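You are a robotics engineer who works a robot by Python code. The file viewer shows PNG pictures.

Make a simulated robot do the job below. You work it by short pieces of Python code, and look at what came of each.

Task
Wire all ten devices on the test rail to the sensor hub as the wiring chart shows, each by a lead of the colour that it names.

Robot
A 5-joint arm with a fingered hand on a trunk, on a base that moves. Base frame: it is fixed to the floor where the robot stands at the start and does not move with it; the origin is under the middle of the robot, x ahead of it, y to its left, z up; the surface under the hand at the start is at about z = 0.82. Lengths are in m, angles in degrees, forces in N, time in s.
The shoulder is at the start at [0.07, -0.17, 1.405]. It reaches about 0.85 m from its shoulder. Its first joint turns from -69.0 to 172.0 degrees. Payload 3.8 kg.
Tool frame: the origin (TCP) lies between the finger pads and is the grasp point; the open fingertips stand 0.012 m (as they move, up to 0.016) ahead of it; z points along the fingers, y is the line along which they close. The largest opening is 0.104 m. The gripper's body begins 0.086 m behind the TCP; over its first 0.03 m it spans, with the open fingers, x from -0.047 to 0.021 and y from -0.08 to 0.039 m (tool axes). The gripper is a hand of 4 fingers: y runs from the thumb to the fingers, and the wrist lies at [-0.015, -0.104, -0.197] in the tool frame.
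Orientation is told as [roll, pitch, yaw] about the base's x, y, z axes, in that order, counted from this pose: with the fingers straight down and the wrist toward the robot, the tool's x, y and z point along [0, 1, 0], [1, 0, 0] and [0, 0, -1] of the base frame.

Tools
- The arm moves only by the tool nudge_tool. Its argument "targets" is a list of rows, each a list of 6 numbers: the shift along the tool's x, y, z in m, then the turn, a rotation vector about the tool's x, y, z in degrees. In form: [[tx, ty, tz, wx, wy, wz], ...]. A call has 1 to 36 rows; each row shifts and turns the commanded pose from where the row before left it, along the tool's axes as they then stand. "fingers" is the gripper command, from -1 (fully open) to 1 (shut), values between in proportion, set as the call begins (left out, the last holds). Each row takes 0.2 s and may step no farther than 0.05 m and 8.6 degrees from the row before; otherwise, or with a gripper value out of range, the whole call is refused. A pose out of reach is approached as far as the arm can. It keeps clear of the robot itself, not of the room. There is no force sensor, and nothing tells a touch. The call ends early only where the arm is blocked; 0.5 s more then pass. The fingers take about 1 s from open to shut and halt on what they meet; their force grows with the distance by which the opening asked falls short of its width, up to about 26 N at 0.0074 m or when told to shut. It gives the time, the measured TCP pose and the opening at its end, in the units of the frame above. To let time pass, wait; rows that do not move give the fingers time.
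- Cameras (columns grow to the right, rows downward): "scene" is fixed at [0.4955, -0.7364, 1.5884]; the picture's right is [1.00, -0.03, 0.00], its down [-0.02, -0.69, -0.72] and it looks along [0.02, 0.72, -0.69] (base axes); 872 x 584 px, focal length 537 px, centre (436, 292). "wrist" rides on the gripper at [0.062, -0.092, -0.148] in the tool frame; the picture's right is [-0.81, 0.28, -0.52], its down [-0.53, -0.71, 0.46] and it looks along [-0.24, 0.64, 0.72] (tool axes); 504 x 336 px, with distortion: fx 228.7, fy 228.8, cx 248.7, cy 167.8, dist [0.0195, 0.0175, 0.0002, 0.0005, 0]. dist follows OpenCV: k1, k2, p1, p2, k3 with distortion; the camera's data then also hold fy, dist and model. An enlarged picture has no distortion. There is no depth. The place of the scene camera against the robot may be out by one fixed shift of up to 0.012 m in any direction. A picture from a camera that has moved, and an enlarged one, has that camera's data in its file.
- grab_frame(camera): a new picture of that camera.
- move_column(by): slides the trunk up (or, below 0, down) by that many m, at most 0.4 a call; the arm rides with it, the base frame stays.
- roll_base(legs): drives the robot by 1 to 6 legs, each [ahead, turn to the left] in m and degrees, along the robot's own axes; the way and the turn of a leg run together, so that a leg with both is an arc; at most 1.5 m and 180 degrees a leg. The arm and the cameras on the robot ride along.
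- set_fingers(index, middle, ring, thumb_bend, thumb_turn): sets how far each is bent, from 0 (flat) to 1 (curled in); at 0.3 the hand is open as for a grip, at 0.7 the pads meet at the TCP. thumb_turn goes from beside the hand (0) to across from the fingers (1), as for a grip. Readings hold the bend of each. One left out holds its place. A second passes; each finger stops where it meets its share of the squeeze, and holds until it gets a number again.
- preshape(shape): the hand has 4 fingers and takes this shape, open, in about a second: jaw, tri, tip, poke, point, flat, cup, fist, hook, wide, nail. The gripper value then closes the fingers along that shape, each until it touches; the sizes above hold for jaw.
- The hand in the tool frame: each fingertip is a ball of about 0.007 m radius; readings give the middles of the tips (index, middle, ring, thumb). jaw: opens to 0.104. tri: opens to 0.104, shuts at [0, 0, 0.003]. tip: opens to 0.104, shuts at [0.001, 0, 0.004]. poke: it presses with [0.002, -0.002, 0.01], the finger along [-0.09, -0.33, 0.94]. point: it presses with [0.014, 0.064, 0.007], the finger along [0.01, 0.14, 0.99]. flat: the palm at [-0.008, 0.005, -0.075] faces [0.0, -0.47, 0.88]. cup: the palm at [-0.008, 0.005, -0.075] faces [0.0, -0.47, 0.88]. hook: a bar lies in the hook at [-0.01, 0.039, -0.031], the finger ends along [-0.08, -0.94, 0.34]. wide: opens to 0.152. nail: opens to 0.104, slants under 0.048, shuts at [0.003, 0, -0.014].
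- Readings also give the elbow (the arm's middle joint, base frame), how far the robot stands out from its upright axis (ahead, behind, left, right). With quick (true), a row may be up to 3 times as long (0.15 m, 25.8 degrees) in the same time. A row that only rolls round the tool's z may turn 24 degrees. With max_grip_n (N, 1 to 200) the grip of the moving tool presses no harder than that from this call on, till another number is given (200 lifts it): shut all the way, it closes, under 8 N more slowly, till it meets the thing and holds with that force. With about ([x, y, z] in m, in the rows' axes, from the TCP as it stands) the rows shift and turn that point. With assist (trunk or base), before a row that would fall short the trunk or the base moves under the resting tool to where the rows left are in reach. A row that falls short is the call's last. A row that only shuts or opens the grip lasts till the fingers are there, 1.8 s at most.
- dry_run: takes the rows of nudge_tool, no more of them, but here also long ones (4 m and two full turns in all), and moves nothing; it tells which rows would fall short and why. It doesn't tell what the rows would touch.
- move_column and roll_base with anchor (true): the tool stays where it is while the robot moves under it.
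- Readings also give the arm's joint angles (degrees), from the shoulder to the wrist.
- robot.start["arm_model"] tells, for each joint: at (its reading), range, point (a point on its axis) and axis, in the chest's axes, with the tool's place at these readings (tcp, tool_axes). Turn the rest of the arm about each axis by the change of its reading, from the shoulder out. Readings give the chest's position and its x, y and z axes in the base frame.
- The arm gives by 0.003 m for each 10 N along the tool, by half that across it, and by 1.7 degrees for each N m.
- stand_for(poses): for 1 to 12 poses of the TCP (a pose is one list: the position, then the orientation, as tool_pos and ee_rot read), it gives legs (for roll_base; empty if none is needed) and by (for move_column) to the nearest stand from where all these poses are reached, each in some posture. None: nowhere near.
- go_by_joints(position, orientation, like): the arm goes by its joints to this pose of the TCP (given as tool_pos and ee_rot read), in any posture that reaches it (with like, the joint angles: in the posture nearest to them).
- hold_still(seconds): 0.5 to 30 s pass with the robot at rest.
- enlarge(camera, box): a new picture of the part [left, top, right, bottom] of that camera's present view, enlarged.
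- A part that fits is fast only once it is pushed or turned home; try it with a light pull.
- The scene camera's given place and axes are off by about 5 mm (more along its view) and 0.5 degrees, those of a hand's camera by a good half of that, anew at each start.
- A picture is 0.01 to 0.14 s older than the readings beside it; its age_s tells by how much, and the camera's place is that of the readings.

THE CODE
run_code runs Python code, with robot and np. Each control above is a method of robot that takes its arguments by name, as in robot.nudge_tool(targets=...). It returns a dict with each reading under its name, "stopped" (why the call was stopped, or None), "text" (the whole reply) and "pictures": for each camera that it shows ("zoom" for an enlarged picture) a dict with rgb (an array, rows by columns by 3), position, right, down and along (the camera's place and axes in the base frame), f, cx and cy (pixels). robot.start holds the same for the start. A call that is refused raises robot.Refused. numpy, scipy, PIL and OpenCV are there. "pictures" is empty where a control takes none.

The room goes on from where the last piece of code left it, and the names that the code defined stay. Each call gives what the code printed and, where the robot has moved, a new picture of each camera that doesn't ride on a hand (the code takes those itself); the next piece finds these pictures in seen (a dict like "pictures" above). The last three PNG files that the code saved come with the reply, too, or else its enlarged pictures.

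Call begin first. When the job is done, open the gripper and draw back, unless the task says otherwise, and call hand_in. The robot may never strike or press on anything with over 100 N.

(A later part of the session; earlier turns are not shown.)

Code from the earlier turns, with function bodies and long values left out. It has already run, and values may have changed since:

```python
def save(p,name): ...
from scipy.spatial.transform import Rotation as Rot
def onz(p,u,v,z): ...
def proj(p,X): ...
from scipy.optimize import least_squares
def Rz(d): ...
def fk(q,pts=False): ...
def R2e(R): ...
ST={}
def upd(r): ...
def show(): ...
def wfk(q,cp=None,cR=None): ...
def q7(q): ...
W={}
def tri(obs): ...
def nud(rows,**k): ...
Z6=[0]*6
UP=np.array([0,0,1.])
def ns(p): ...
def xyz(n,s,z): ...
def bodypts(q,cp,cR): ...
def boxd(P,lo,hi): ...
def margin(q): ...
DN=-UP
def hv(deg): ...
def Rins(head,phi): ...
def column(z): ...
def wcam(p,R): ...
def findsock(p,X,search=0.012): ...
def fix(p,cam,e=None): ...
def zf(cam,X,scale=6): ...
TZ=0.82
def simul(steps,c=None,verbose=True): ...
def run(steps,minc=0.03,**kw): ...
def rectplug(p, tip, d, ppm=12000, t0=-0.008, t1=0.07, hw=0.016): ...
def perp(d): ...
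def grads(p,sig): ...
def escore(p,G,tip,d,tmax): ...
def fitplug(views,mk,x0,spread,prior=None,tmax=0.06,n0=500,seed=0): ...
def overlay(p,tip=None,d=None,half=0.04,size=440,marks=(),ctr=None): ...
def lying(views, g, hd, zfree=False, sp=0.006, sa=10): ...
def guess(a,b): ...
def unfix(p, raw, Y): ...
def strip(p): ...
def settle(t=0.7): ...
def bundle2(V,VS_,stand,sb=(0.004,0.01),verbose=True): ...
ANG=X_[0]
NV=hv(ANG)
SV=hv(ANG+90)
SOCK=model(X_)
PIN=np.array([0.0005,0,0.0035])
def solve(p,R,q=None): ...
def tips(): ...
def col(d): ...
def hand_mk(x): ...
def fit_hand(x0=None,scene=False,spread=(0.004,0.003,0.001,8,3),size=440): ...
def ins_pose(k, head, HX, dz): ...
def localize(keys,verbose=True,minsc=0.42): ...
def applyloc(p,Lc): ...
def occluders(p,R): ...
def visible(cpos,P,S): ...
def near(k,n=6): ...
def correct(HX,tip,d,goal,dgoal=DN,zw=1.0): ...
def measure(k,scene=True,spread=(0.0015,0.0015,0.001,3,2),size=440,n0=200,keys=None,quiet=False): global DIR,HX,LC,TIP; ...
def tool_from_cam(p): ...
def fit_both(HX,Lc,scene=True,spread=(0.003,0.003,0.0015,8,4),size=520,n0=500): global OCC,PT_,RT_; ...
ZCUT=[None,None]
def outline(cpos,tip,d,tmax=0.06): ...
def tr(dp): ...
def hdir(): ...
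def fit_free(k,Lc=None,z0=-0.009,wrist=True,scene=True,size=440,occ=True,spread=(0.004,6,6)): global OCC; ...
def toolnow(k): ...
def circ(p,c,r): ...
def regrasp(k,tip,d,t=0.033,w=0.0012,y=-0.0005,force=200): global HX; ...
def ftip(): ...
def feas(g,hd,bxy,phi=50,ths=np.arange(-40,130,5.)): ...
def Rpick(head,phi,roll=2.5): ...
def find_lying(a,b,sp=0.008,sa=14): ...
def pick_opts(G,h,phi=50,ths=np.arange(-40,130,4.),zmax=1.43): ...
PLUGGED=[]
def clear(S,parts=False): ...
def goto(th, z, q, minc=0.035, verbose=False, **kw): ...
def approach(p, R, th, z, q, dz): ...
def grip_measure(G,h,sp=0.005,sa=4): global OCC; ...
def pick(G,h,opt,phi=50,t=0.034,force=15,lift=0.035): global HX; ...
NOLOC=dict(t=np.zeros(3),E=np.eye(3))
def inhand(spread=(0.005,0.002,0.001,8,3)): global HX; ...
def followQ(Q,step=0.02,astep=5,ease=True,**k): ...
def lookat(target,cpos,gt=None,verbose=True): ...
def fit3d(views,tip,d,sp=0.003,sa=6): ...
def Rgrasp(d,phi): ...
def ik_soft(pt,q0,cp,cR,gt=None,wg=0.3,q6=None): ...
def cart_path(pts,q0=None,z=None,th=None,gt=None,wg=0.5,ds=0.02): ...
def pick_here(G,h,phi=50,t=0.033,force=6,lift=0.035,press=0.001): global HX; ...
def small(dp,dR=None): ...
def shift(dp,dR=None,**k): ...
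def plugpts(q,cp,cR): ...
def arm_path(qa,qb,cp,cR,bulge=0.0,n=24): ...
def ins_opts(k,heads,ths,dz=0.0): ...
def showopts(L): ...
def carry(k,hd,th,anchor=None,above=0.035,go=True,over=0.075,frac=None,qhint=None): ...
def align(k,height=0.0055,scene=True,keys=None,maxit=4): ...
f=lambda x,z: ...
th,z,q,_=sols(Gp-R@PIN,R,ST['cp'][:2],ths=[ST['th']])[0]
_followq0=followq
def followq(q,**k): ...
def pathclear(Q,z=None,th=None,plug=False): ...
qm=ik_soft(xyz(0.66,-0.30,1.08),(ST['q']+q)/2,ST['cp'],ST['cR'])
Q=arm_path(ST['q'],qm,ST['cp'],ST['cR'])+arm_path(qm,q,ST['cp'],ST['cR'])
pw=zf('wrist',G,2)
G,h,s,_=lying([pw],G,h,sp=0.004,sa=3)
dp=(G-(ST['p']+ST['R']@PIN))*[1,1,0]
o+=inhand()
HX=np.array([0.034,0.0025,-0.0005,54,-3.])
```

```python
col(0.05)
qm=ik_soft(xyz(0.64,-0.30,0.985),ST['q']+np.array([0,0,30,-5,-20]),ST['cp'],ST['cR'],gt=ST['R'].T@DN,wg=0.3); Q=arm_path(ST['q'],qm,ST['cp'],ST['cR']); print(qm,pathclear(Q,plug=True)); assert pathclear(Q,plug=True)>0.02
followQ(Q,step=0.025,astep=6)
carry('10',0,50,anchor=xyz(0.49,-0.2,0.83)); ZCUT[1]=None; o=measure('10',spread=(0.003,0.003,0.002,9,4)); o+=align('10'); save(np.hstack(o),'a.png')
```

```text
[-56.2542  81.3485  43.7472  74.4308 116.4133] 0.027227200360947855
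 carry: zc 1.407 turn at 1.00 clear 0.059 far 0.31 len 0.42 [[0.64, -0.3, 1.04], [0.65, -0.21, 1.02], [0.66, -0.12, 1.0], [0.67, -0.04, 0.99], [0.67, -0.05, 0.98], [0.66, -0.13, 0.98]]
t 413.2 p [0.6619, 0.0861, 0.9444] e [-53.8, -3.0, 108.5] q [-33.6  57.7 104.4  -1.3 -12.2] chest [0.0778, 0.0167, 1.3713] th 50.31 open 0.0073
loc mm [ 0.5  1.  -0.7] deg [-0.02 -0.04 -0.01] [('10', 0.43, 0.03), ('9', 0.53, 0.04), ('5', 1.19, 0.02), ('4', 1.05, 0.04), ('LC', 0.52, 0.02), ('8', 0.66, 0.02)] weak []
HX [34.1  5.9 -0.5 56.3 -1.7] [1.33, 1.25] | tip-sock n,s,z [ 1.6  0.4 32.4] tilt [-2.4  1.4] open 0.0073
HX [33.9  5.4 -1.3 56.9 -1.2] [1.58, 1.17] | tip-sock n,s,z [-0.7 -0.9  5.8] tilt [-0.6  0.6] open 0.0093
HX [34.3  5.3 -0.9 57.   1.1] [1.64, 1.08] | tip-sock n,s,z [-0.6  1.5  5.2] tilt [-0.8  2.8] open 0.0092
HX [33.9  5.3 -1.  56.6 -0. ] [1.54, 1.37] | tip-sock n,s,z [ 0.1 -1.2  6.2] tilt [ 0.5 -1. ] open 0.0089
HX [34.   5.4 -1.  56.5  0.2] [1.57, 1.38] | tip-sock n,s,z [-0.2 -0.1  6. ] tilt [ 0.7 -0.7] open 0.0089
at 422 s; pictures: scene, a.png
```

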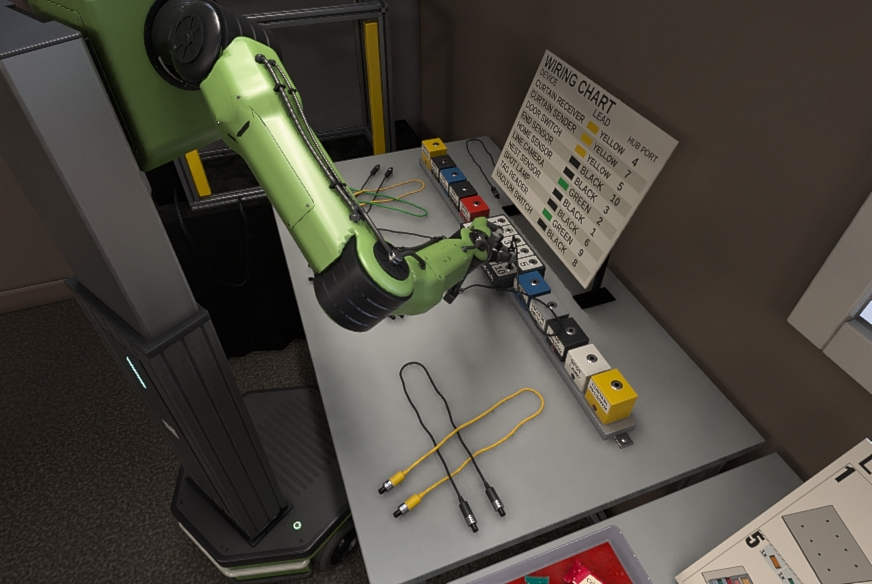

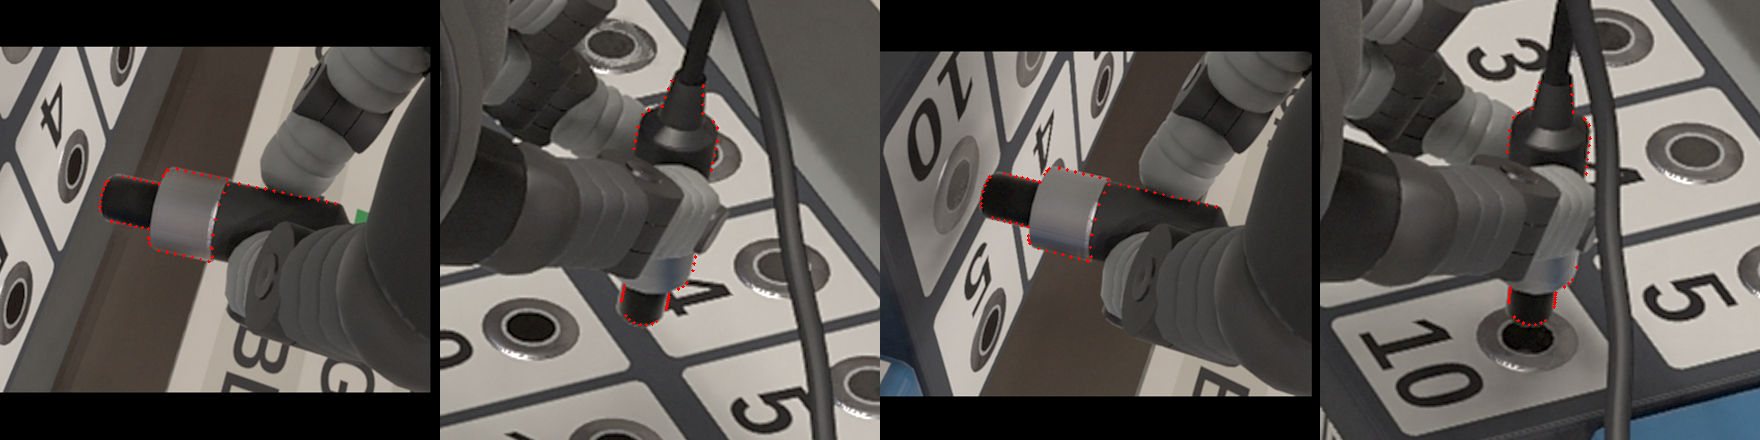

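```python
s1=fix(W['s1'],'wrist');sc0=fix(W['sc0'],'scene')
for nm,uv in dict(FL=(195,420),FR=(603,399),BR=(598,231),BL=(221,250)).items(): print(nm,ns(onz(s1,*uv,0.8718)))
for nm,uv in dict(FL=(601,311),FR=(711,478),BR=(857,438),BL=(735,281)).items(): print(nm,ns(onz(sc0,*uv,0.8718)))
for nm,uv in dict(LCfl=(765,466),LCfr=(806,526),LCbr=(873,508),VSfl=(811,536)).items(): print(nm,ns(onz(sc0,*uv,0.884)))
print(ns(tri([(s1,240,458),(sc0,601,352)])[0]))
_=overlay(sc0,ctr=xyz(0.63,-0.16,0.86),half=0.07,size=600); save(np.hstack([_,overlay(s1,ctr=xyz(0.63,-0.16,0.86),half=0.07,size=600)]),'a.png')
```

```text
FL [0.6258 0.0435 0.8718]
FR [ 0.6186 -0.1585  0.8718]
BR [ 0.731  -0.156   0.8718]
BL [0.7345 0.0441 0.8718]
FL [0.624  0.0442 0.8718]
FR [ 0.6226 -0.1528  0.8718]
BR [ 0.7336 -0.1499  0.8718]
BL [0.7349 0.0449 0.8718]
LCfl [ 0.6544 -0.1662  0.884 ]
LCfr [ 0.6534 -0.2264  0.884 ]
LCbr [ 0.7015 -0.2262  0.884 ]
VSfl [ 0.6521 -0.2355  0.884 ]
[0.629  0.0503 0.8292]
at 422 s; pictures: a.png
```

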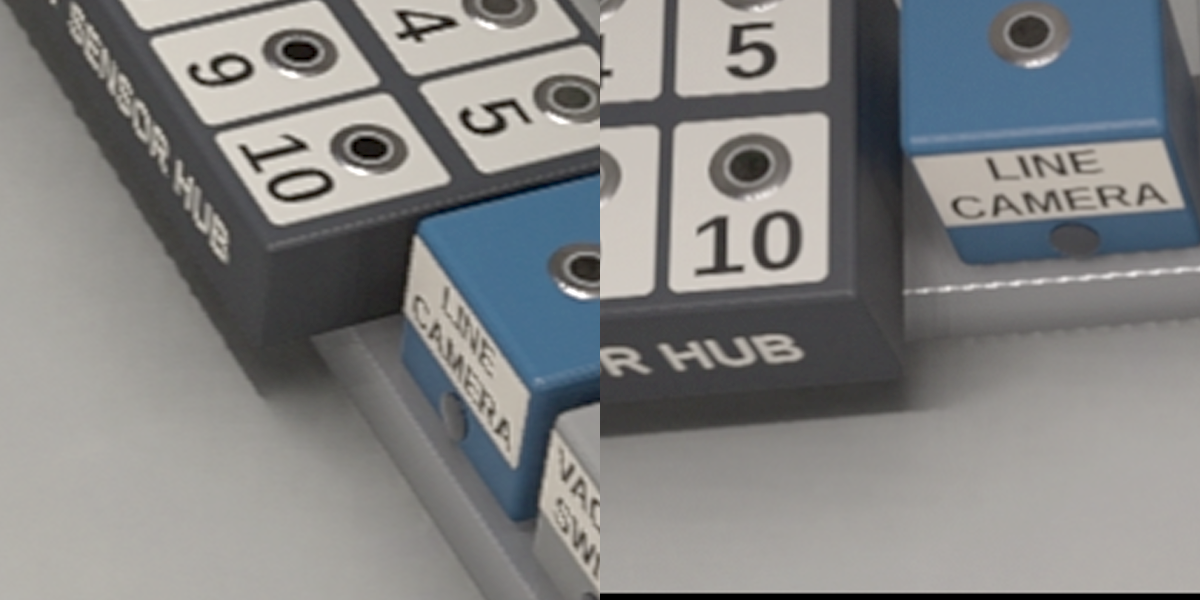

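```python
def _clear0(S,parts=False):
    P=ns(S[:,:3]);r=S[:,3]
    tab=boxd(P,(0.235,-0.61,0.77),(0.92,0.5,TZ))-r
    rail=np.minimum(boxd(P,(0.652,-0.499,0.8),(0.703,0.391,0.884)),boxd(P,(0.623,-0.153,0.8),(0.734,0.045,0.872)))
    dev=np.minimum(boxd(P,(0.652,-0.499,0.8),(0.703,-0.166,0.884)),boxd(P,(0.652,0.058,0.8),(0.703,0.391,0.884)))
    rail=np.minimum(dev,boxd(P,(0.623,-0.153,0.8),(0.734,0.045,0.872)))
    rail=np.minimum(rail,np.minimum(boxd(P,(0.652,-0.499,0.8),(0.703,-0.438,0.896)),boxd(P,(0.652,0.33,0.8),(0.703,0.391,0.896))))-r
    c,s=np.cos(np.radians(20.6)),np.sin(np.radians(20.6)); dn,dz=P[:,0]-0.750,P[:,2]-0.902
    chart=boxd(np.c_[dn*c-dz*s,P[:,1],dn*s+dz*c],(0,-0.264,0),(0.008,0.158,0.30))-r; wall=0.92-P[:,0]-r
    if parts: return tab,rail,chart,wall
    return np.minimum(np.minimum(tab,rail),np.minimum(chart,wall))
def headnow(): return np.degrees(np.arctan2(*hdir()[[1,0]]))-ANG
def moveto(p,R,up=0.0):
    # nearby pose: the trunk goes first when it rises, last when it sinks
    q,z=solve(p,R); assert margin(q)>1,q; dz=z-ST['cp'][2]
    if dz+up>0.0003: col(dz+up); rest=-up
    else: rest=dz
    followQ([q],step=0.015,astep=4)
    if abs(rest)>0.0003: col(rest)
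    settle(0.5)
def tippose(tip,head,phi=None):
    a,d=hand_mk(HX); R=Rins(ANG+head,HX[3] if phi is None else phi)
    if phi is None: w=R@d; R=Rot.from_rotvec(np.cross(w,DN)).as_matrix()@R
    return tip-R@a,R
CORNER=xyz(0.623,-0.153,0); hh=hv(ANG+14)
col(0.008); moveto(*tippose(CORNER-hh*0.014+UP*0.885,14)); col(-0.056); settle(0.5)
ZCUT[1]=None; o=measure('10',keys=['10','9','8','7','5','4','3','LC'],spread=(0.002,0.002,0.0015,4,3)); print(ns(TIP),ns(PT_),headnow()); save(np.hstack(o),'a.png')
```

```text
loc mm [0. 0. 0.] deg [0. 0. 0.] [] weak [('10', 0.11), ('9', 0.01), ('8', 0.11), ('7', 0.07), ('5', 0.15), ('4', 0.11), ('3', 0.04), ('LC', 0.11)]
HX [34.4  5.3 -0.9 55.3 -0.1] [1.36, 0.45] | tip-sock n,s,z [-51.1 -28.9 -45.3] tilt [ 1.7 -0.3] open 0.0089
[ 0.6101 -0.1586  0.8276] [ 0.6012 -0.1594  0.8641] 13.33239360340486
at 428 s; pictures: scene, a.png
```

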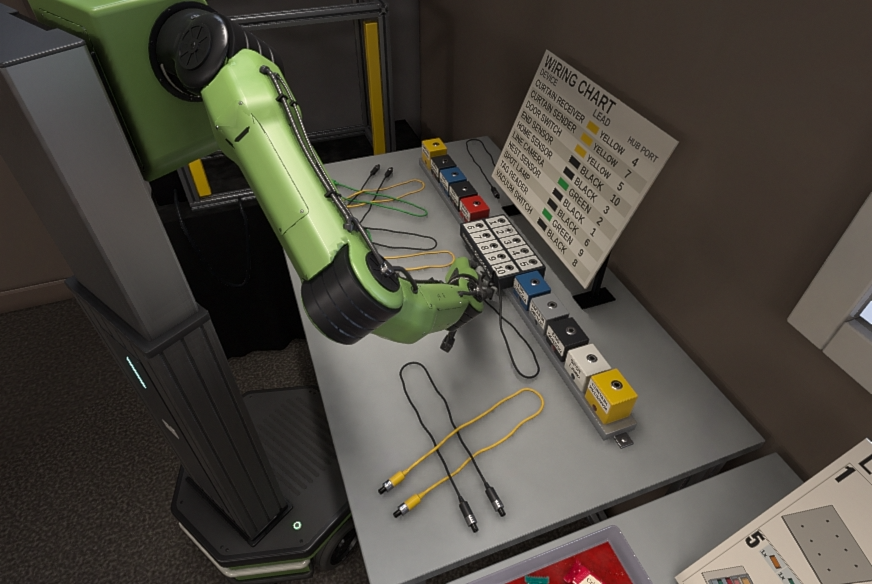

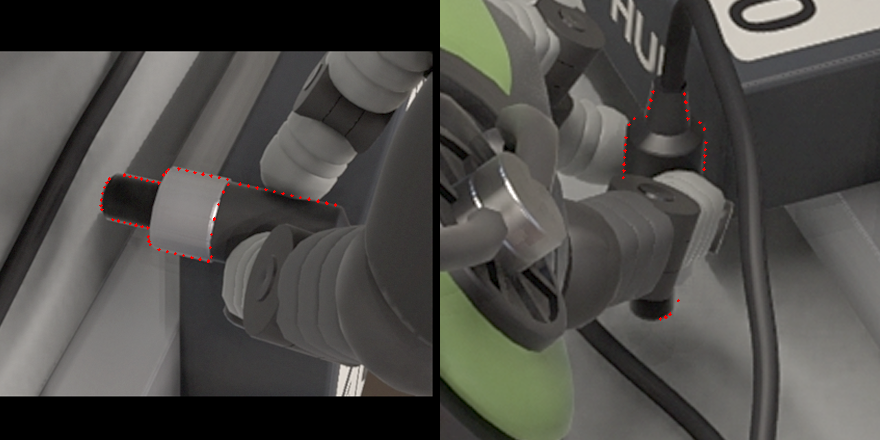

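```python
nud([Z6],fingers=1,max_grip_n=4)
dp=(CORNER-hh*0.0072-TIP)*[1,1,0]; shift(dp+hh*0.003); settle(0.5)
def m2(spread=(0.002,0.003,0.0015,5,3)):
    global HX,TIP,DIR
    ZCUT[1]=None; HX,s,o,(TIP,DIR),vw=fit_both(HX,NOLOC,True,spread,440,300); print('HX',np.round(HX*[1000,1000,1000,1,1],1),s,'tip',ns(TIP),'tool',ns(PT_),ftip()); return o
o=m2()
for i in range(2): shift(hh*0.002); settle(0.5); o2=m2()
save(np.hstack(o+o2),'a.png')
```

```text
HX [34.9  6.4  0.6 55.6 -0.5] [1.28, 0.51] tip [ 0.6179 -0.1506  0.827 ] tool [ 0.6084 -0.1529  0.8641] [  0.9  10.3   3.7   0.3 -13.    3. ]
HX [35.1  4.6  0.1 54.1  1.5] [1.28, 0.46] tip [ 0.6179 -0.1493  0.8266] tool [ 0.6095 -0.152   0.8638] [  0.9  10.3   3.7   0.3 -13.    3. ]
HX [35.6  4.3  0.6 54.4  0.8] [1.33, 0.38] tip [ 0.6185 -0.1492  0.8271] tool [ 0.6107 -0.152   0.8649] [  0.9  10.3   3.7  -0.9 -12.9   3.1]
at 433 s; pictures: scene, a.png
```

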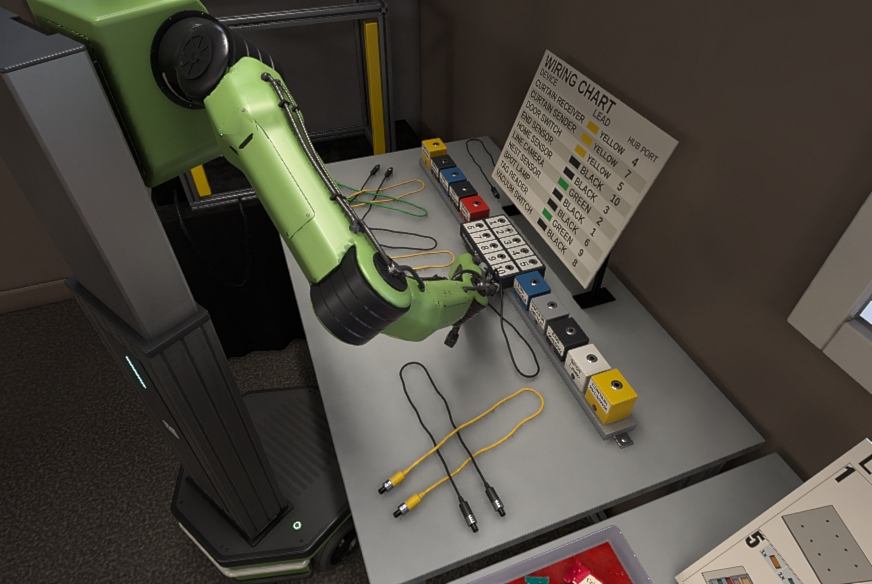

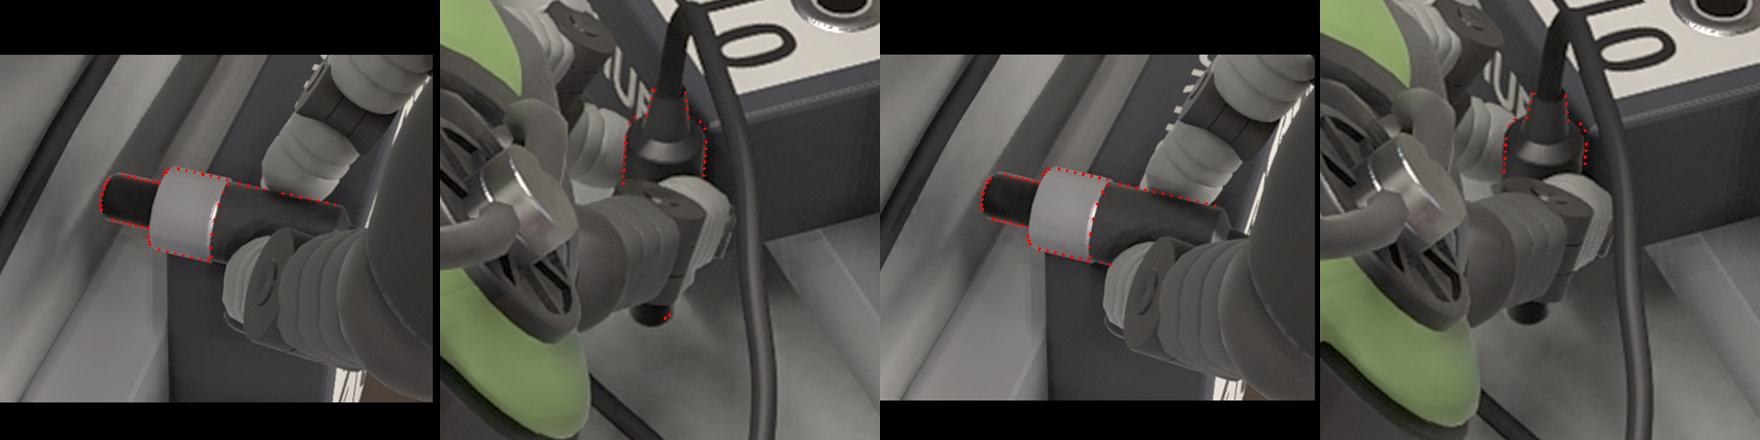

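```python
nud([Z6],fingers=1,max_grip_n=11); shift(-hh*0.012); col(0.07)
HX=np.array([0.0345,0.002,-0.001,54,0.5]); moveto(*tippose(SOCK['10']+UP*0.022,3))
ZCUT[1]=None; o=measure('10',spread=(0.003,0.004,0.002,6,4)); print(ftip()); save(np.hstack(o),'a.png')
```

```text
loc mm [-0.6 -0.9 -0.6] deg [ 0.15 -0.1   0.07] [('9', 0.54, 0.07), ('5', 1.16, 0.17), ('4', 0.56, 3.25), ('LC', 0.51, 0.06), ('8', 0.64, 0.13)] weak [('10', 0.39)]
HX [35.5  4.5 -0.7 54.4  2.6] [1.46, 1.21] | tip-sock n,s,z [ 2.6  3.2 20.2] tilt [-0.2  2.2] open 0.0086
[  1.5  11.8   4.1   1.5 -13.1   2.7]
at 441 s; pictures: scene, a.png
```

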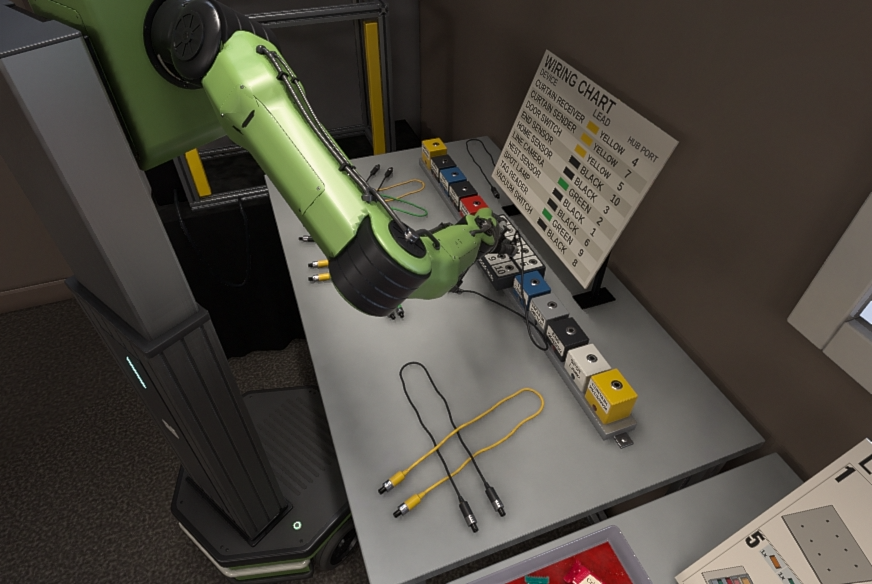

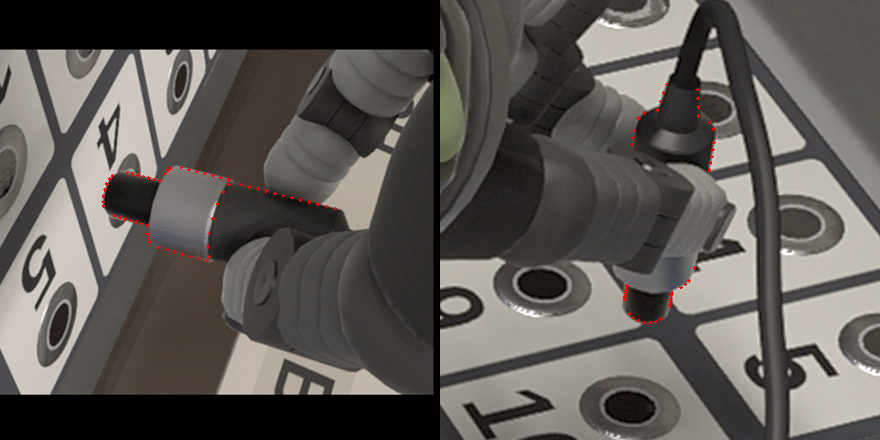

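```python
def localize(keys,verbose=True,minsc=0.36):
    obs=[];Zs=[];c=wcam(ST['p'],ST['R']); a,d=hand_mk(HX)
    S=np.vstack([occluders(ST['p'],ST['R'])]+[np.r_[ST['p']+ST['R']@(a-t*d),0.008] for t in(0.003,0.015,0.03)]); S[:,3]+=0.003
    for k in keys:
        X=SOCK[k]
        if k in PLUGGED or (X-c['position'])@c['along']<0.05 or not visible(c['position'],X[None],S)[0]: continue
        u,v=proj(c,X)
        if not(8<u<496 and 8<v<328) or (u>285 and v>110): continue
        z=None
        for zz in Zs:
            u,v=proj(zz,X);h,w=zz['rgb'].shape[:2]
            if 55<u<w-55 and 55<v<h-55: z=zz
        if z is None: z=zf('wrist',X,5);Zs.append(z)
        Y,sc,o=findsock(z,X,search=0.008); obs.append((k,Y,sc,o,z['position']))
    good=[o for o in obs if o[2]>minsc]
    def f(x):
        out=[x[:3]/0.0015,x[3:]/0.002]; E=Rot.from_rotvec(x[3:]).as_matrix()
        for k,Y,sc,o,c0 in good:
            d=E@(Y-c0);d/=np.linalg.norm(d); out.append(np.cross(SOCK[k]-c0-x[:3],d)/0.00012)
        return np.concatenate(out)
    while True:
        s=least_squares(f,np.zeros(6),x_scale=0.001,loss='soft_l1',f_scale=2); r=np.linalg.norm(f(s.x)[6:].reshape(-1,3),axis=1)*0.12
        if len(good)>1 and r.max()>0.3: good.pop(int(r.argmax()))
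        else: break
    if verbose or len(good)<2: print('  loc',np.round(s.x[:3]*1000,1),[o[0] for o in good],'of',len(obs))
    c0=obs[0][4] if obs else c['position']; E=Rot.from_rotvec(s.x[3:]).as_matrix()
    return dict(t=c0+s.x[:3]-E@c0,E=E,ims=[o[3] for o in obs],n=len(good))
def near(k,n=7): return sorted([j for j in SOCK if j not in PLUGGED],key=lambda j:np.linalg.norm(SOCK[j]-SOCK[k]))[:n]
measure('10'); P0=TIP.copy()
tgt=xyz(0.623-0.0072-0.005,-0.1505,0.828); d1=tgt-P0
shift(d1*[1,1,0]); col(d1[2]); nud([Z6],fingers=1,max_grip_n=3); shift(NV*0.012); settle(0.5); o=m2()
nud([Z6],fingers=1,max_grip_n=11); shift(-NV*0.014); col(-d1[2]); shift(-(d1*[1,1,0]-NV*0.002)); settle(0.5)
o+=measure('10',spread=(0.003,0.004,0.002,6,4)); print(ftip()); save(np.hstack(o),'a.png')
```

```text
loc [-0.8 -0.6 -0.2] ['10', '9', '5', 'LC', '8', '3'] of 6
HX [35.5  4.5 -0.7 54.4  2.7] [1.44, 1.26] | tip-sock n,s,z [ 2.5  3.3 20.2] tilt [-0.4  2.3] open 0.0086
HX [35.6  0.5 -2.  51.2 -0.2] [1.4, 0.61] tip [ 0.6176 -0.1513  0.8292] tool [ 0.6127 -0.1494  0.8672] [  1.1  11.5   4.4   0.  -15.3   2.3]
  loc [ 0.5  0.  -0.6] ['9', '5', 'LC', '8', '3'] of 6
HX [36.   1.3 -0.7 52.8 -0.4] [1.29, 1.34] | tip-sock n,s,z [-0.2  3.2 20.4] tilt [ 1.1 -0.4] open 0.0085
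[  0.8  12.    5.3  -0.5 -13.9   2.6]
at 454 s; pictures: scene, a.png
```

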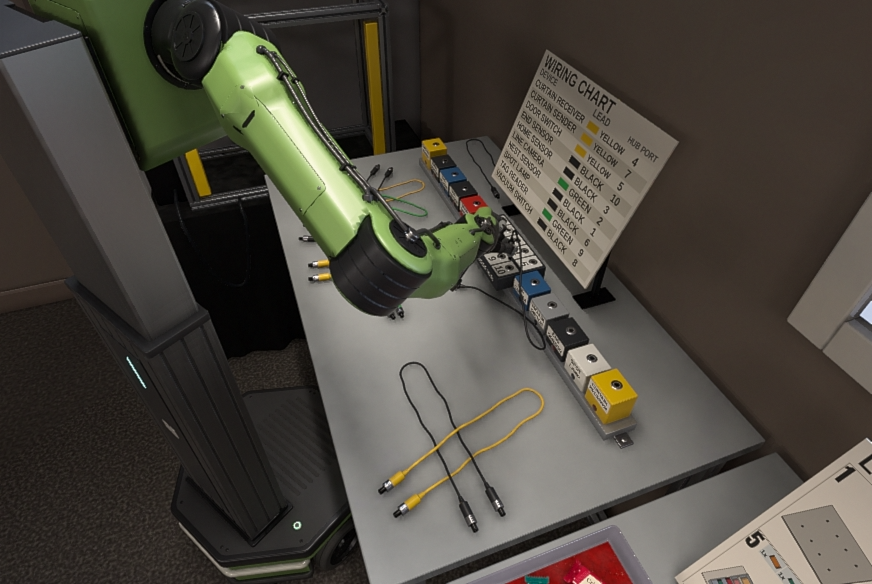

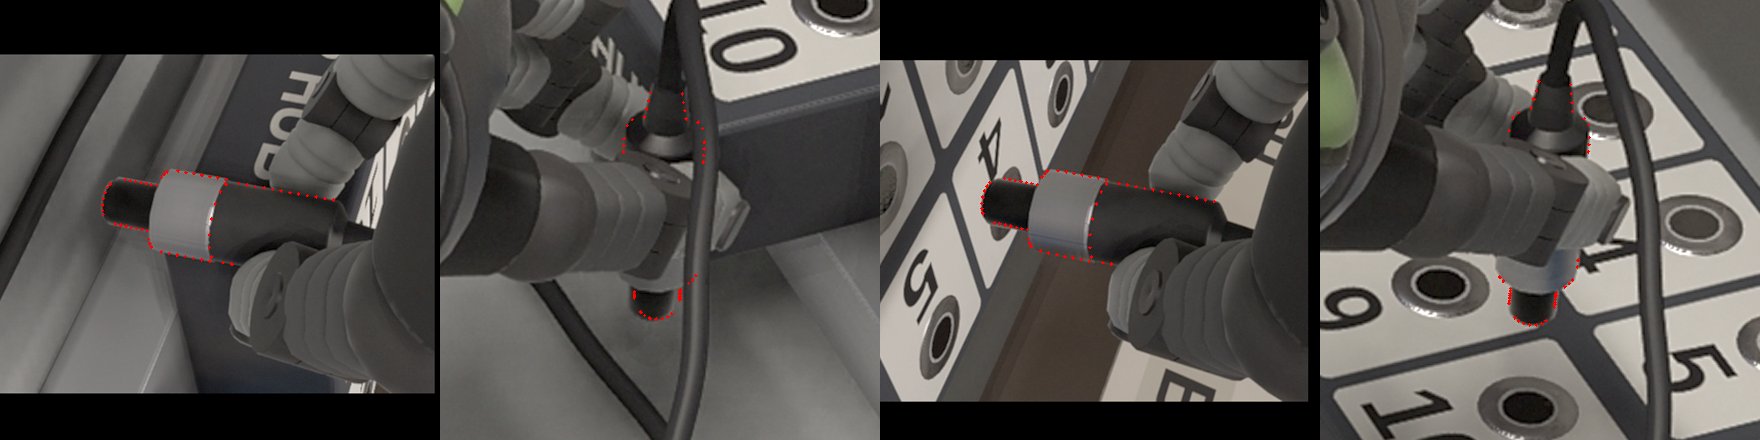

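```python
def align(k,height=0.0055,scene=True,keys=None,maxit=5):
    ZCUT[1]=SOCK[k][2]+0.001; o=[]
    for i in range(maxit):
        e=ns(TIP-SOCK[k]); tl=np.degrees(np.linalg.norm(DIR[:2]))
        if np.linalg.norm(e[:2])<0.0006 and tl<2.2 and e[2]<height+0.003: break
        if e[2]<height+0.003 and tl<2.2 and np.linalg.norm(e[:2])<0.0025: tr(-0.8*(TIP-SOCK[k])*[1,1,0]); settle(0.5)
        elif tl<1.8: shift(SOCK[k]+UP*height-TIP); settle(0.5)
        else: correct(HX,TIP,DIR,SOCK[k]+UP*(height if tl<6 else max(height,0.012)))
        o=measure(k,scene=scene,quiet=True,keys=keys,spread=(0.0015,0.0015,0.0015,3,2))
    return o
o=align('10'); z0=(TIP-SOCK['10'])[2]
nud([Z6],fingers=1,max_grip_n=200); col(-z0-0.003); settle(0.5); measure('10',quiet=True); print('   ',ns(PT_),ftip())
for i in range(5):
    col(-0.003); settle(0.5); o2=measure('10',quiet=True,spread=(0.002,0.002,0.001,3,3)); print('   ',ns(PT_),ftip())
    if abs(HX[1]-0.001)>0.003: break
save(np.hstack(o+o2),'a.png')
```

```text
HX [36.1  1.5 -0.5 51.8 -1.5] [1.54, 1.17] | tip-sock n,s,z [0.7 0.3 5.5] tilt [ 2.2 -1.5] open 0.0085
HX [36.   1.8 -0.2 52.9 -2.5] [1.49, 1.23] | tip-sock n,s,z [-0.2 -1.2  5.8] tilt [-0.9 -1. ] open 0.0085
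HX [35.9  1.5 -0.5 52.5 -2.1] [1.52, 1.16] | tip-sock n,s,z [-0.2 -1.2  5.7] tilt [-0.5 -0.7] open 0.0085
HX [36.   1.4 -0.7 51.9 -0.9] [1.45, 1.29] | tip-sock n,s,z [-0.2  1.3  6.8] tilt [0.2 0.7] open 0.0085
HX [36.   1.5 -0.8 51.4 -0.5] [1.53, 1.21] | tip-sock n,s,z [0.1 0.6 6.7] tilt [0.6 0.9] open 0.0085
HX [35.9  2.  -0.2 52.9 -2.6] [1.14, 0.71] | tip-sock n,s,z [-0.  -0.  -2.8] tilt [-0.8 -1.1] open 0.0084
    [ 0.6573 -0.129   0.9086] [  1.   11.4   4.   -0.4 -12.2   3. ]
HX [35.7  2.2  0.3 49.9 -2.5] [1.11, 0.45] | tip-sock n,s,z [ 1.9  1.3 -4.9] tilt [ 2.1 -0.9] open 0.0064
    [ 0.6572 -0.1283  0.9062] [  1.   11.4   4.   -1.2 -12.2   3.1]
HX [35.   1.6 -0.1 52.5 -5.8] [1.0, 0.46] | tip-sock n,s,z [-0.8 -0.6 -6.2] tilt [-0.2 -4.2] open 0.0063
    [ 0.6564 -0.1278  0.9042] [  1.   11.4   4.   -2.1 -12.5   2.7]
HX [34.2  1.2 -0.4 55.1 -9.4] [0.98, 0.44] | tip-sock n,s,z [-2.5 -1.7 -6.5] tilt [-2.6 -7.9] open 0.006
    [ 0.6566 -0.1265  0.9029] [  1.   11.4   4.   -1.5 -10.9   2.9]
HX [33.2  2.2 -0.1 52.8 -8.7] [0.96, 0.48] | tip-sock n,s,z [ 0.2 -0.  -6.5] tilt [-0.1 -7. ] open 0.006
    [ 0.6568 -0.1258  0.9018] [  1.   11.4   4.   -2.2 -10.7   2. ]
HX [ 29.4   3.7  -0.5  53.9 -10.5] [1.02, 0.55] | tip-sock n,s,z [ 0.1 -0.3 -6.7] tilt [-1.2 -8.7] open 0.0057
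    [ 0.6557 -0.1253  0.898 ] [  1.5  10.6   3.7  -7.5 -10.9   1.8]
at 468 s; pictures: scene, a.png
```

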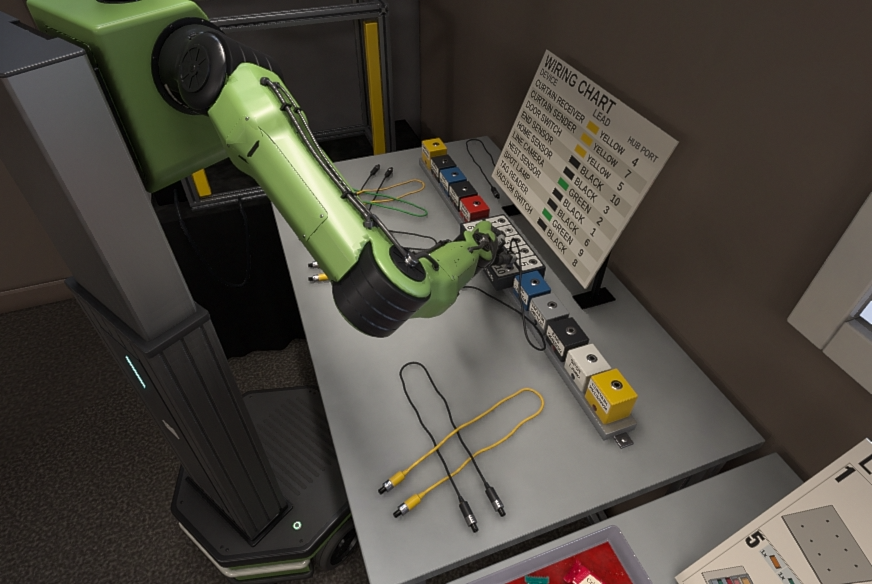

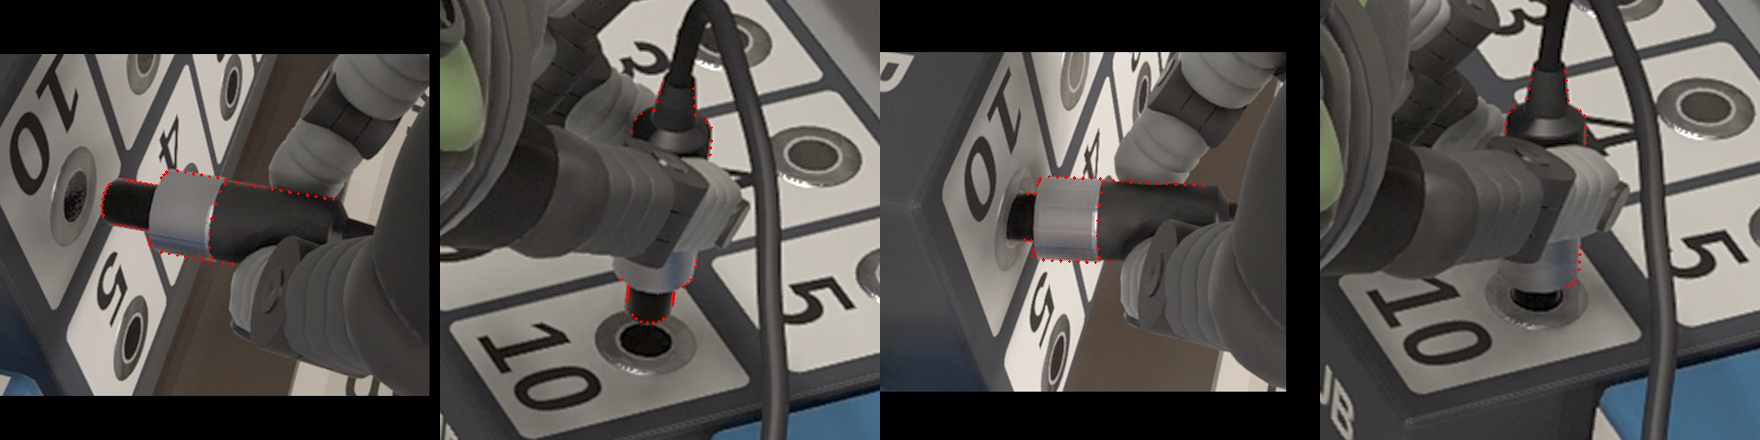

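```python
col(0.005); tr(-SV*0.004); settle(0.5); o=measure('10',quiet=True,spread=(0.004,0.002,0.001,3,7)); print('   ',ns(PT_),ftip())
for i in range(2):
    tl=DIR[:2]; corr=np.r_[tl,0]*0.028
    tr(np.clip(corr,-0.003,0.003)-SV*0.001); col(-0.002); settle(0.5); o2=measure('10',quiet=True,spread=(0.002,0.002,0.001,3,5)); print('   ',ns(PT_),ftip())
    if abs(HX[1]-0.001)>0.003: break
save(np.hstack(o+o2),'a.png')
```

```text
HX [30.7  2.9  0.3 53.5 -7.8] [1.01, 0.54] | tip-sock n,s,z [ 0.2  0.  -6.5] tilt [-1.4 -5.9] open 0.0055
    [ 0.6568 -0.1272  0.8995] [  1.8  11.2   4.4  -6.2 -10.4   1.8]
HX [30.5  3.1  0.3 53.7 -8.1] [1.01, 0.54] | tip-sock n,s,z [ 0.  -0.  -6.6] tilt [-1.5 -6.1] open 0.0055
    [ 0.6565 -0.127   0.8993] [  1.8  11.2   4.4  -6.2 -10.4   1.8]
HX [29.5  3.2  0.9 54.7 -8. ] [0.99, 0.54] | tip-sock n,s,z [ 0.2 -0.2 -6.7] tilt [-2.4 -6.2] open 0.0064
    [ 0.657  -0.1279  0.8982] [  1.6  12.2   4.   -6.6 -10.    1.2]
at 473 s; pictures: scene, a.png
```

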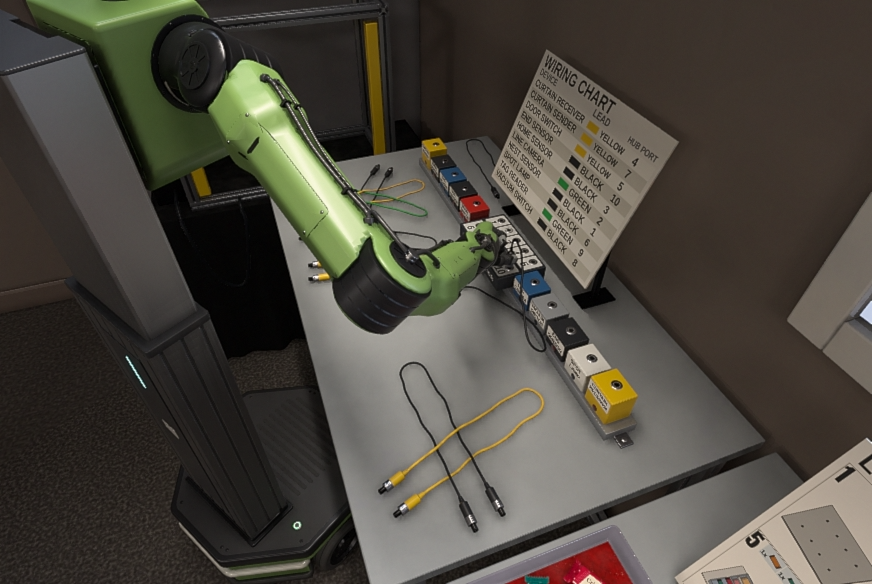

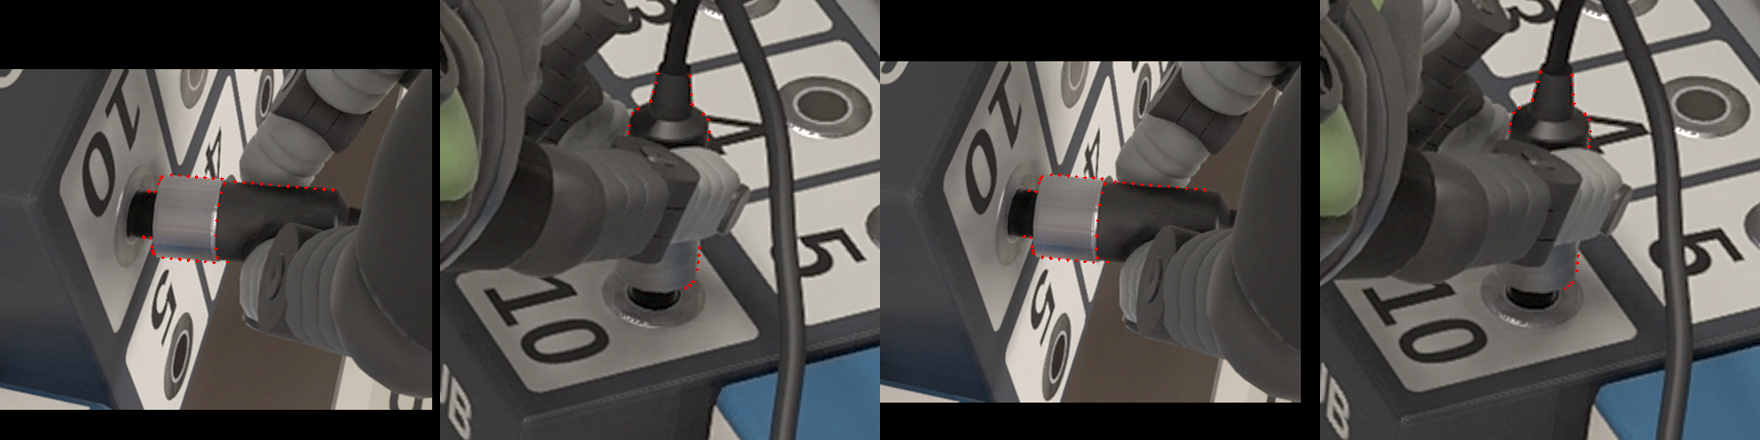

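```python
show(); print(ST['r']['text'].split('\n')[0:1], small(-SV*0.004)[1], small(NV*0.004)[1])
col(0.003); nud([Z6]*3,fingers=0.42); settle(0.5); show(); print(ns(toolnow('10')[0]))
x,o,TD=fit_free('10',z0=-0.007,spread=(0.003,8,8)); save(np.hstack(o),'a.png')
```

```text
t 473.0 p [0.6628, 0.0892, 0.8999] e [-52.1, -2.0, 110.4] q [-35.3  63.8 106.4  -2.2  -7.1] chest [0.074, 0.0166, 1.3099] th 50.31 open 0.0064
['time: 473.0'] 0.005185816510185459 -0.0026420946571814596
t 475.9 p [0.668, 0.0837, 0.8957] e [-51.6, -1.3, 109.9] q [-35.6  64.1 105.9  -2.3  -6.9] chest [0.0772, 0.0169, 1.3126] th 50.31 open 0.0314
[ 0.6597 -0.1346  0.8949]
10 depth mm 6.8 tilt n -5.1 s 1.2 off [ 0.2 -0.4] [0.98, 0.74]
at 476 s; pictures: scene, a.png
```

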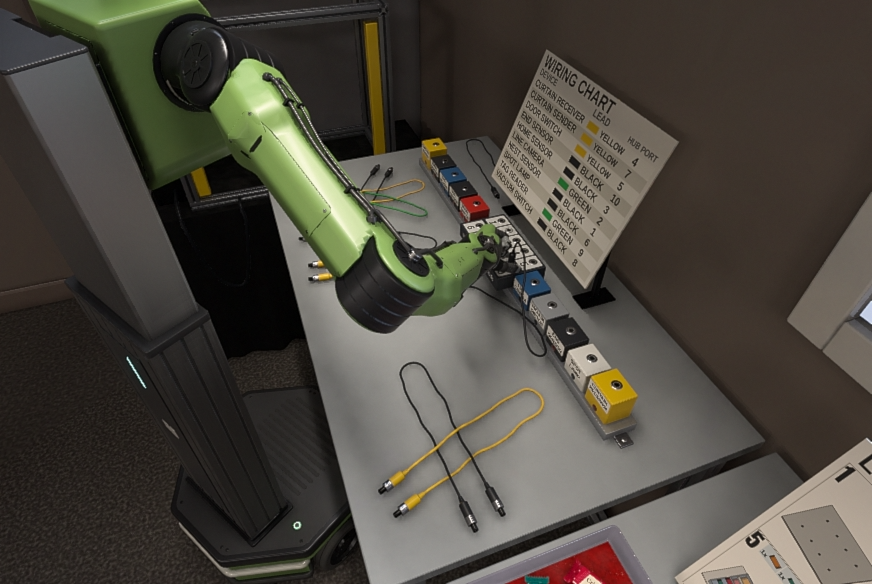

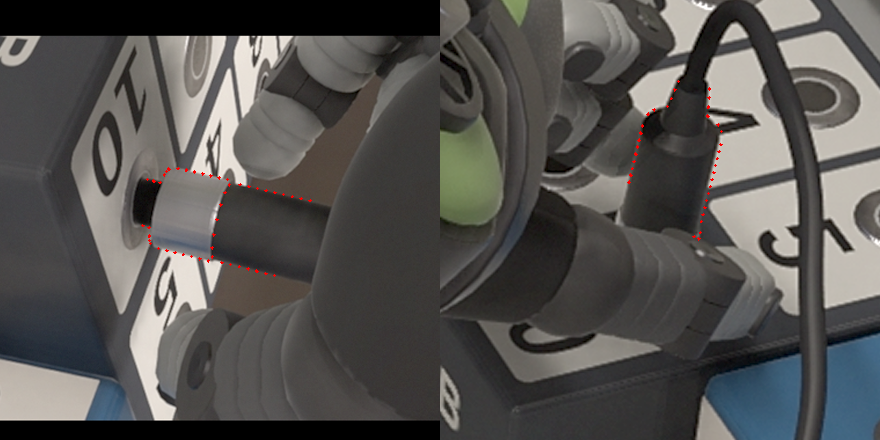

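```python
def jac(q):
    p,R,P,A=fk(q,True); return ST['cR']@np.cross(A,p-P).T
J=jac(ST['q']); print('torques',J.T@UP)
for C in([1,1,1,1,1],[1,1,2,1,1],[1,1,2,3,3],[1,1,3,2,2]):
    d=J@np.diag(C)@J.T@UP; print(C,ns(d)/d[2],np.degrees(np.diag(C)@J.T@UP*0.0063/d[2]))
```

```text
torques [ 0.3583  0.1969  0.2168  0.0885 -0.0218]
[1, 1, 1, 1, 1] [0.5419 0.8098 1.    ] [ 0.5814  0.3195  0.3518  0.1436 -0.0353]
[1, 1, 2, 1, 1] [0.3072 1.0104 1.    ] [ 0.48    0.2638  0.5809  0.1186 -0.0291]
[1, 1, 2, 3, 3] [0.2516 1.0696 1.    ] [ 0.4521  0.2485  0.5471  0.3351 -0.0824]
[1, 1, 3, 2, 2] [0.122  1.1739 1.    ] [ 0.3982  0.2189  0.7229  0.1968 -0.0484]
at 476 s; pictures: none, as the robot has not moved
```

```python
def regrasp(k,tip,d,t=0.034,w=0.0012,y=-0.0005,force=200):
    global HX
    pt,Rt=toolnow(k); phi=np.degrees(np.arctan2((Rt.T@d)[0],(Rt.T@d)[2])); HX=np.array([t,w,y,phi,np.degrees(np.arcsin((Rt.T@d)[1]))]); a,dt=hand_mk(HX)
    for i in range(4):
        dp=tip-(pt+Rt@a); print(' regrasp shift',np.round(ns(dp)*1000,1))
        if np.linalg.norm(dp)<0.0014 and abs(dp@hdir())<0.0007: break
        shift(dp*(1 if np.linalg.norm(dp)>0.003 else 0.8)); settle(0.5); pt,Rt=toolnow(k)
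    nud([Z6],fingers=1,max_grip_n=force); settle(0.5)
def lead():
    J=jac(ST['q']); d=J@np.diag([1,1,2.5,1.5,1.5])@J.T@UP; return d/d[2]-0.3*hdir()
regrasp('10',*TD,force=12); o=measure('10',quiet=True); print('   ',ns(PT_),ftip())
shift(np.r_[DIR[:2],0]*0.028); settle(0.5); measure('10',quiet=True,spread=(0.002,0.002,0.001,6,4)); print('   ',ns(PT_),ftip(),ns(lead()))
nud([Z6],fingers=1,max_grip_n=200)
for i in range(4):
    shift(-lead()*0.002+np.clip(np.r_[DIR[:2],0]*0.028,-0.0015,0.0015)); settle(0.5); o2=measure('10',quiet=True,spread=(0.002,0.002,0.001,4,4)); print('   ',ns(PT_),ftip())
    if abs(HX[1]-0.001)>0.003: break
save(np.hstack(o+o2),'a.png')
```

```text
regrasp shift [0.6 4.2 7.8]
 regrasp shift [0.  0.2 0.6]
HX [33.5 -0.2 -1.8 57.1 -0.3] [0.93, 0.55] | tip-sock n,s,z [-2.1 -1.4 -6.6] tilt [-5.5  0.9] open 0.01
    [ 0.6599 -0.13    0.9022] [  1.    9.4   4.3   0.3 -14.2   3.4]
HX [33.1  0.2 -1.7 52.3 -0. ] [0.93, 0.55] | tip-sock n,s,z [-1.1 -0.7 -6.2] tilt [-0.6  1.3] open 0.01
    [ 0.6579 -0.1296  0.9023] [  1.    9.4   4.3   0.6 -14.2   3. ] [-0.1149  1.0819  1.    ]
HX [32.7  0.3 -0.6 51.7 -2.3] [0.92, 0.59] | tip-sock n,s,z [-1.1 -0.9 -6.4] tilt [ 0.1 -0.9] open 0.0076
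    [ 0.6573 -0.1296  0.9018] [  1.    9.4   4.3   0.4 -12.2   2.1]
HX [32.2 -0.1 -0.6 51.3 -1. ] [0.91, 0.57] | tip-sock n,s,z [-1.6 -1.2 -6.5] tilt [0.6 0.6] open 0.0076
    [ 0.6569 -0.1308  0.9012] [  0.8  10.8   3.5   0.4 -12.2   2.1]
HX [32.5  0.8  0.3 51.4  0.9] [0.82, 0.6] | tip-sock n,s,z [-0.1 -0.1 -7.1] tilt [0.6 2.6] open 0.0071
    [ 0.6576 -0.1317  0.9009] [  0.8  10.8   3.5   0.4 -12.2   2.1]
HX [32.6  0.9  0.3 50.6  3.1] [0.78, 0.6] | tip-sock n,s,z [ 1.1  0.6 -7.5] tilt [1.3 4.9] open 0.0067
    [ 0.6582 -0.1324  0.9004] [  0.8  10.8   3.5   0.1 -12.1   1.4]
at 488 s; pictures: scene, a.png
```

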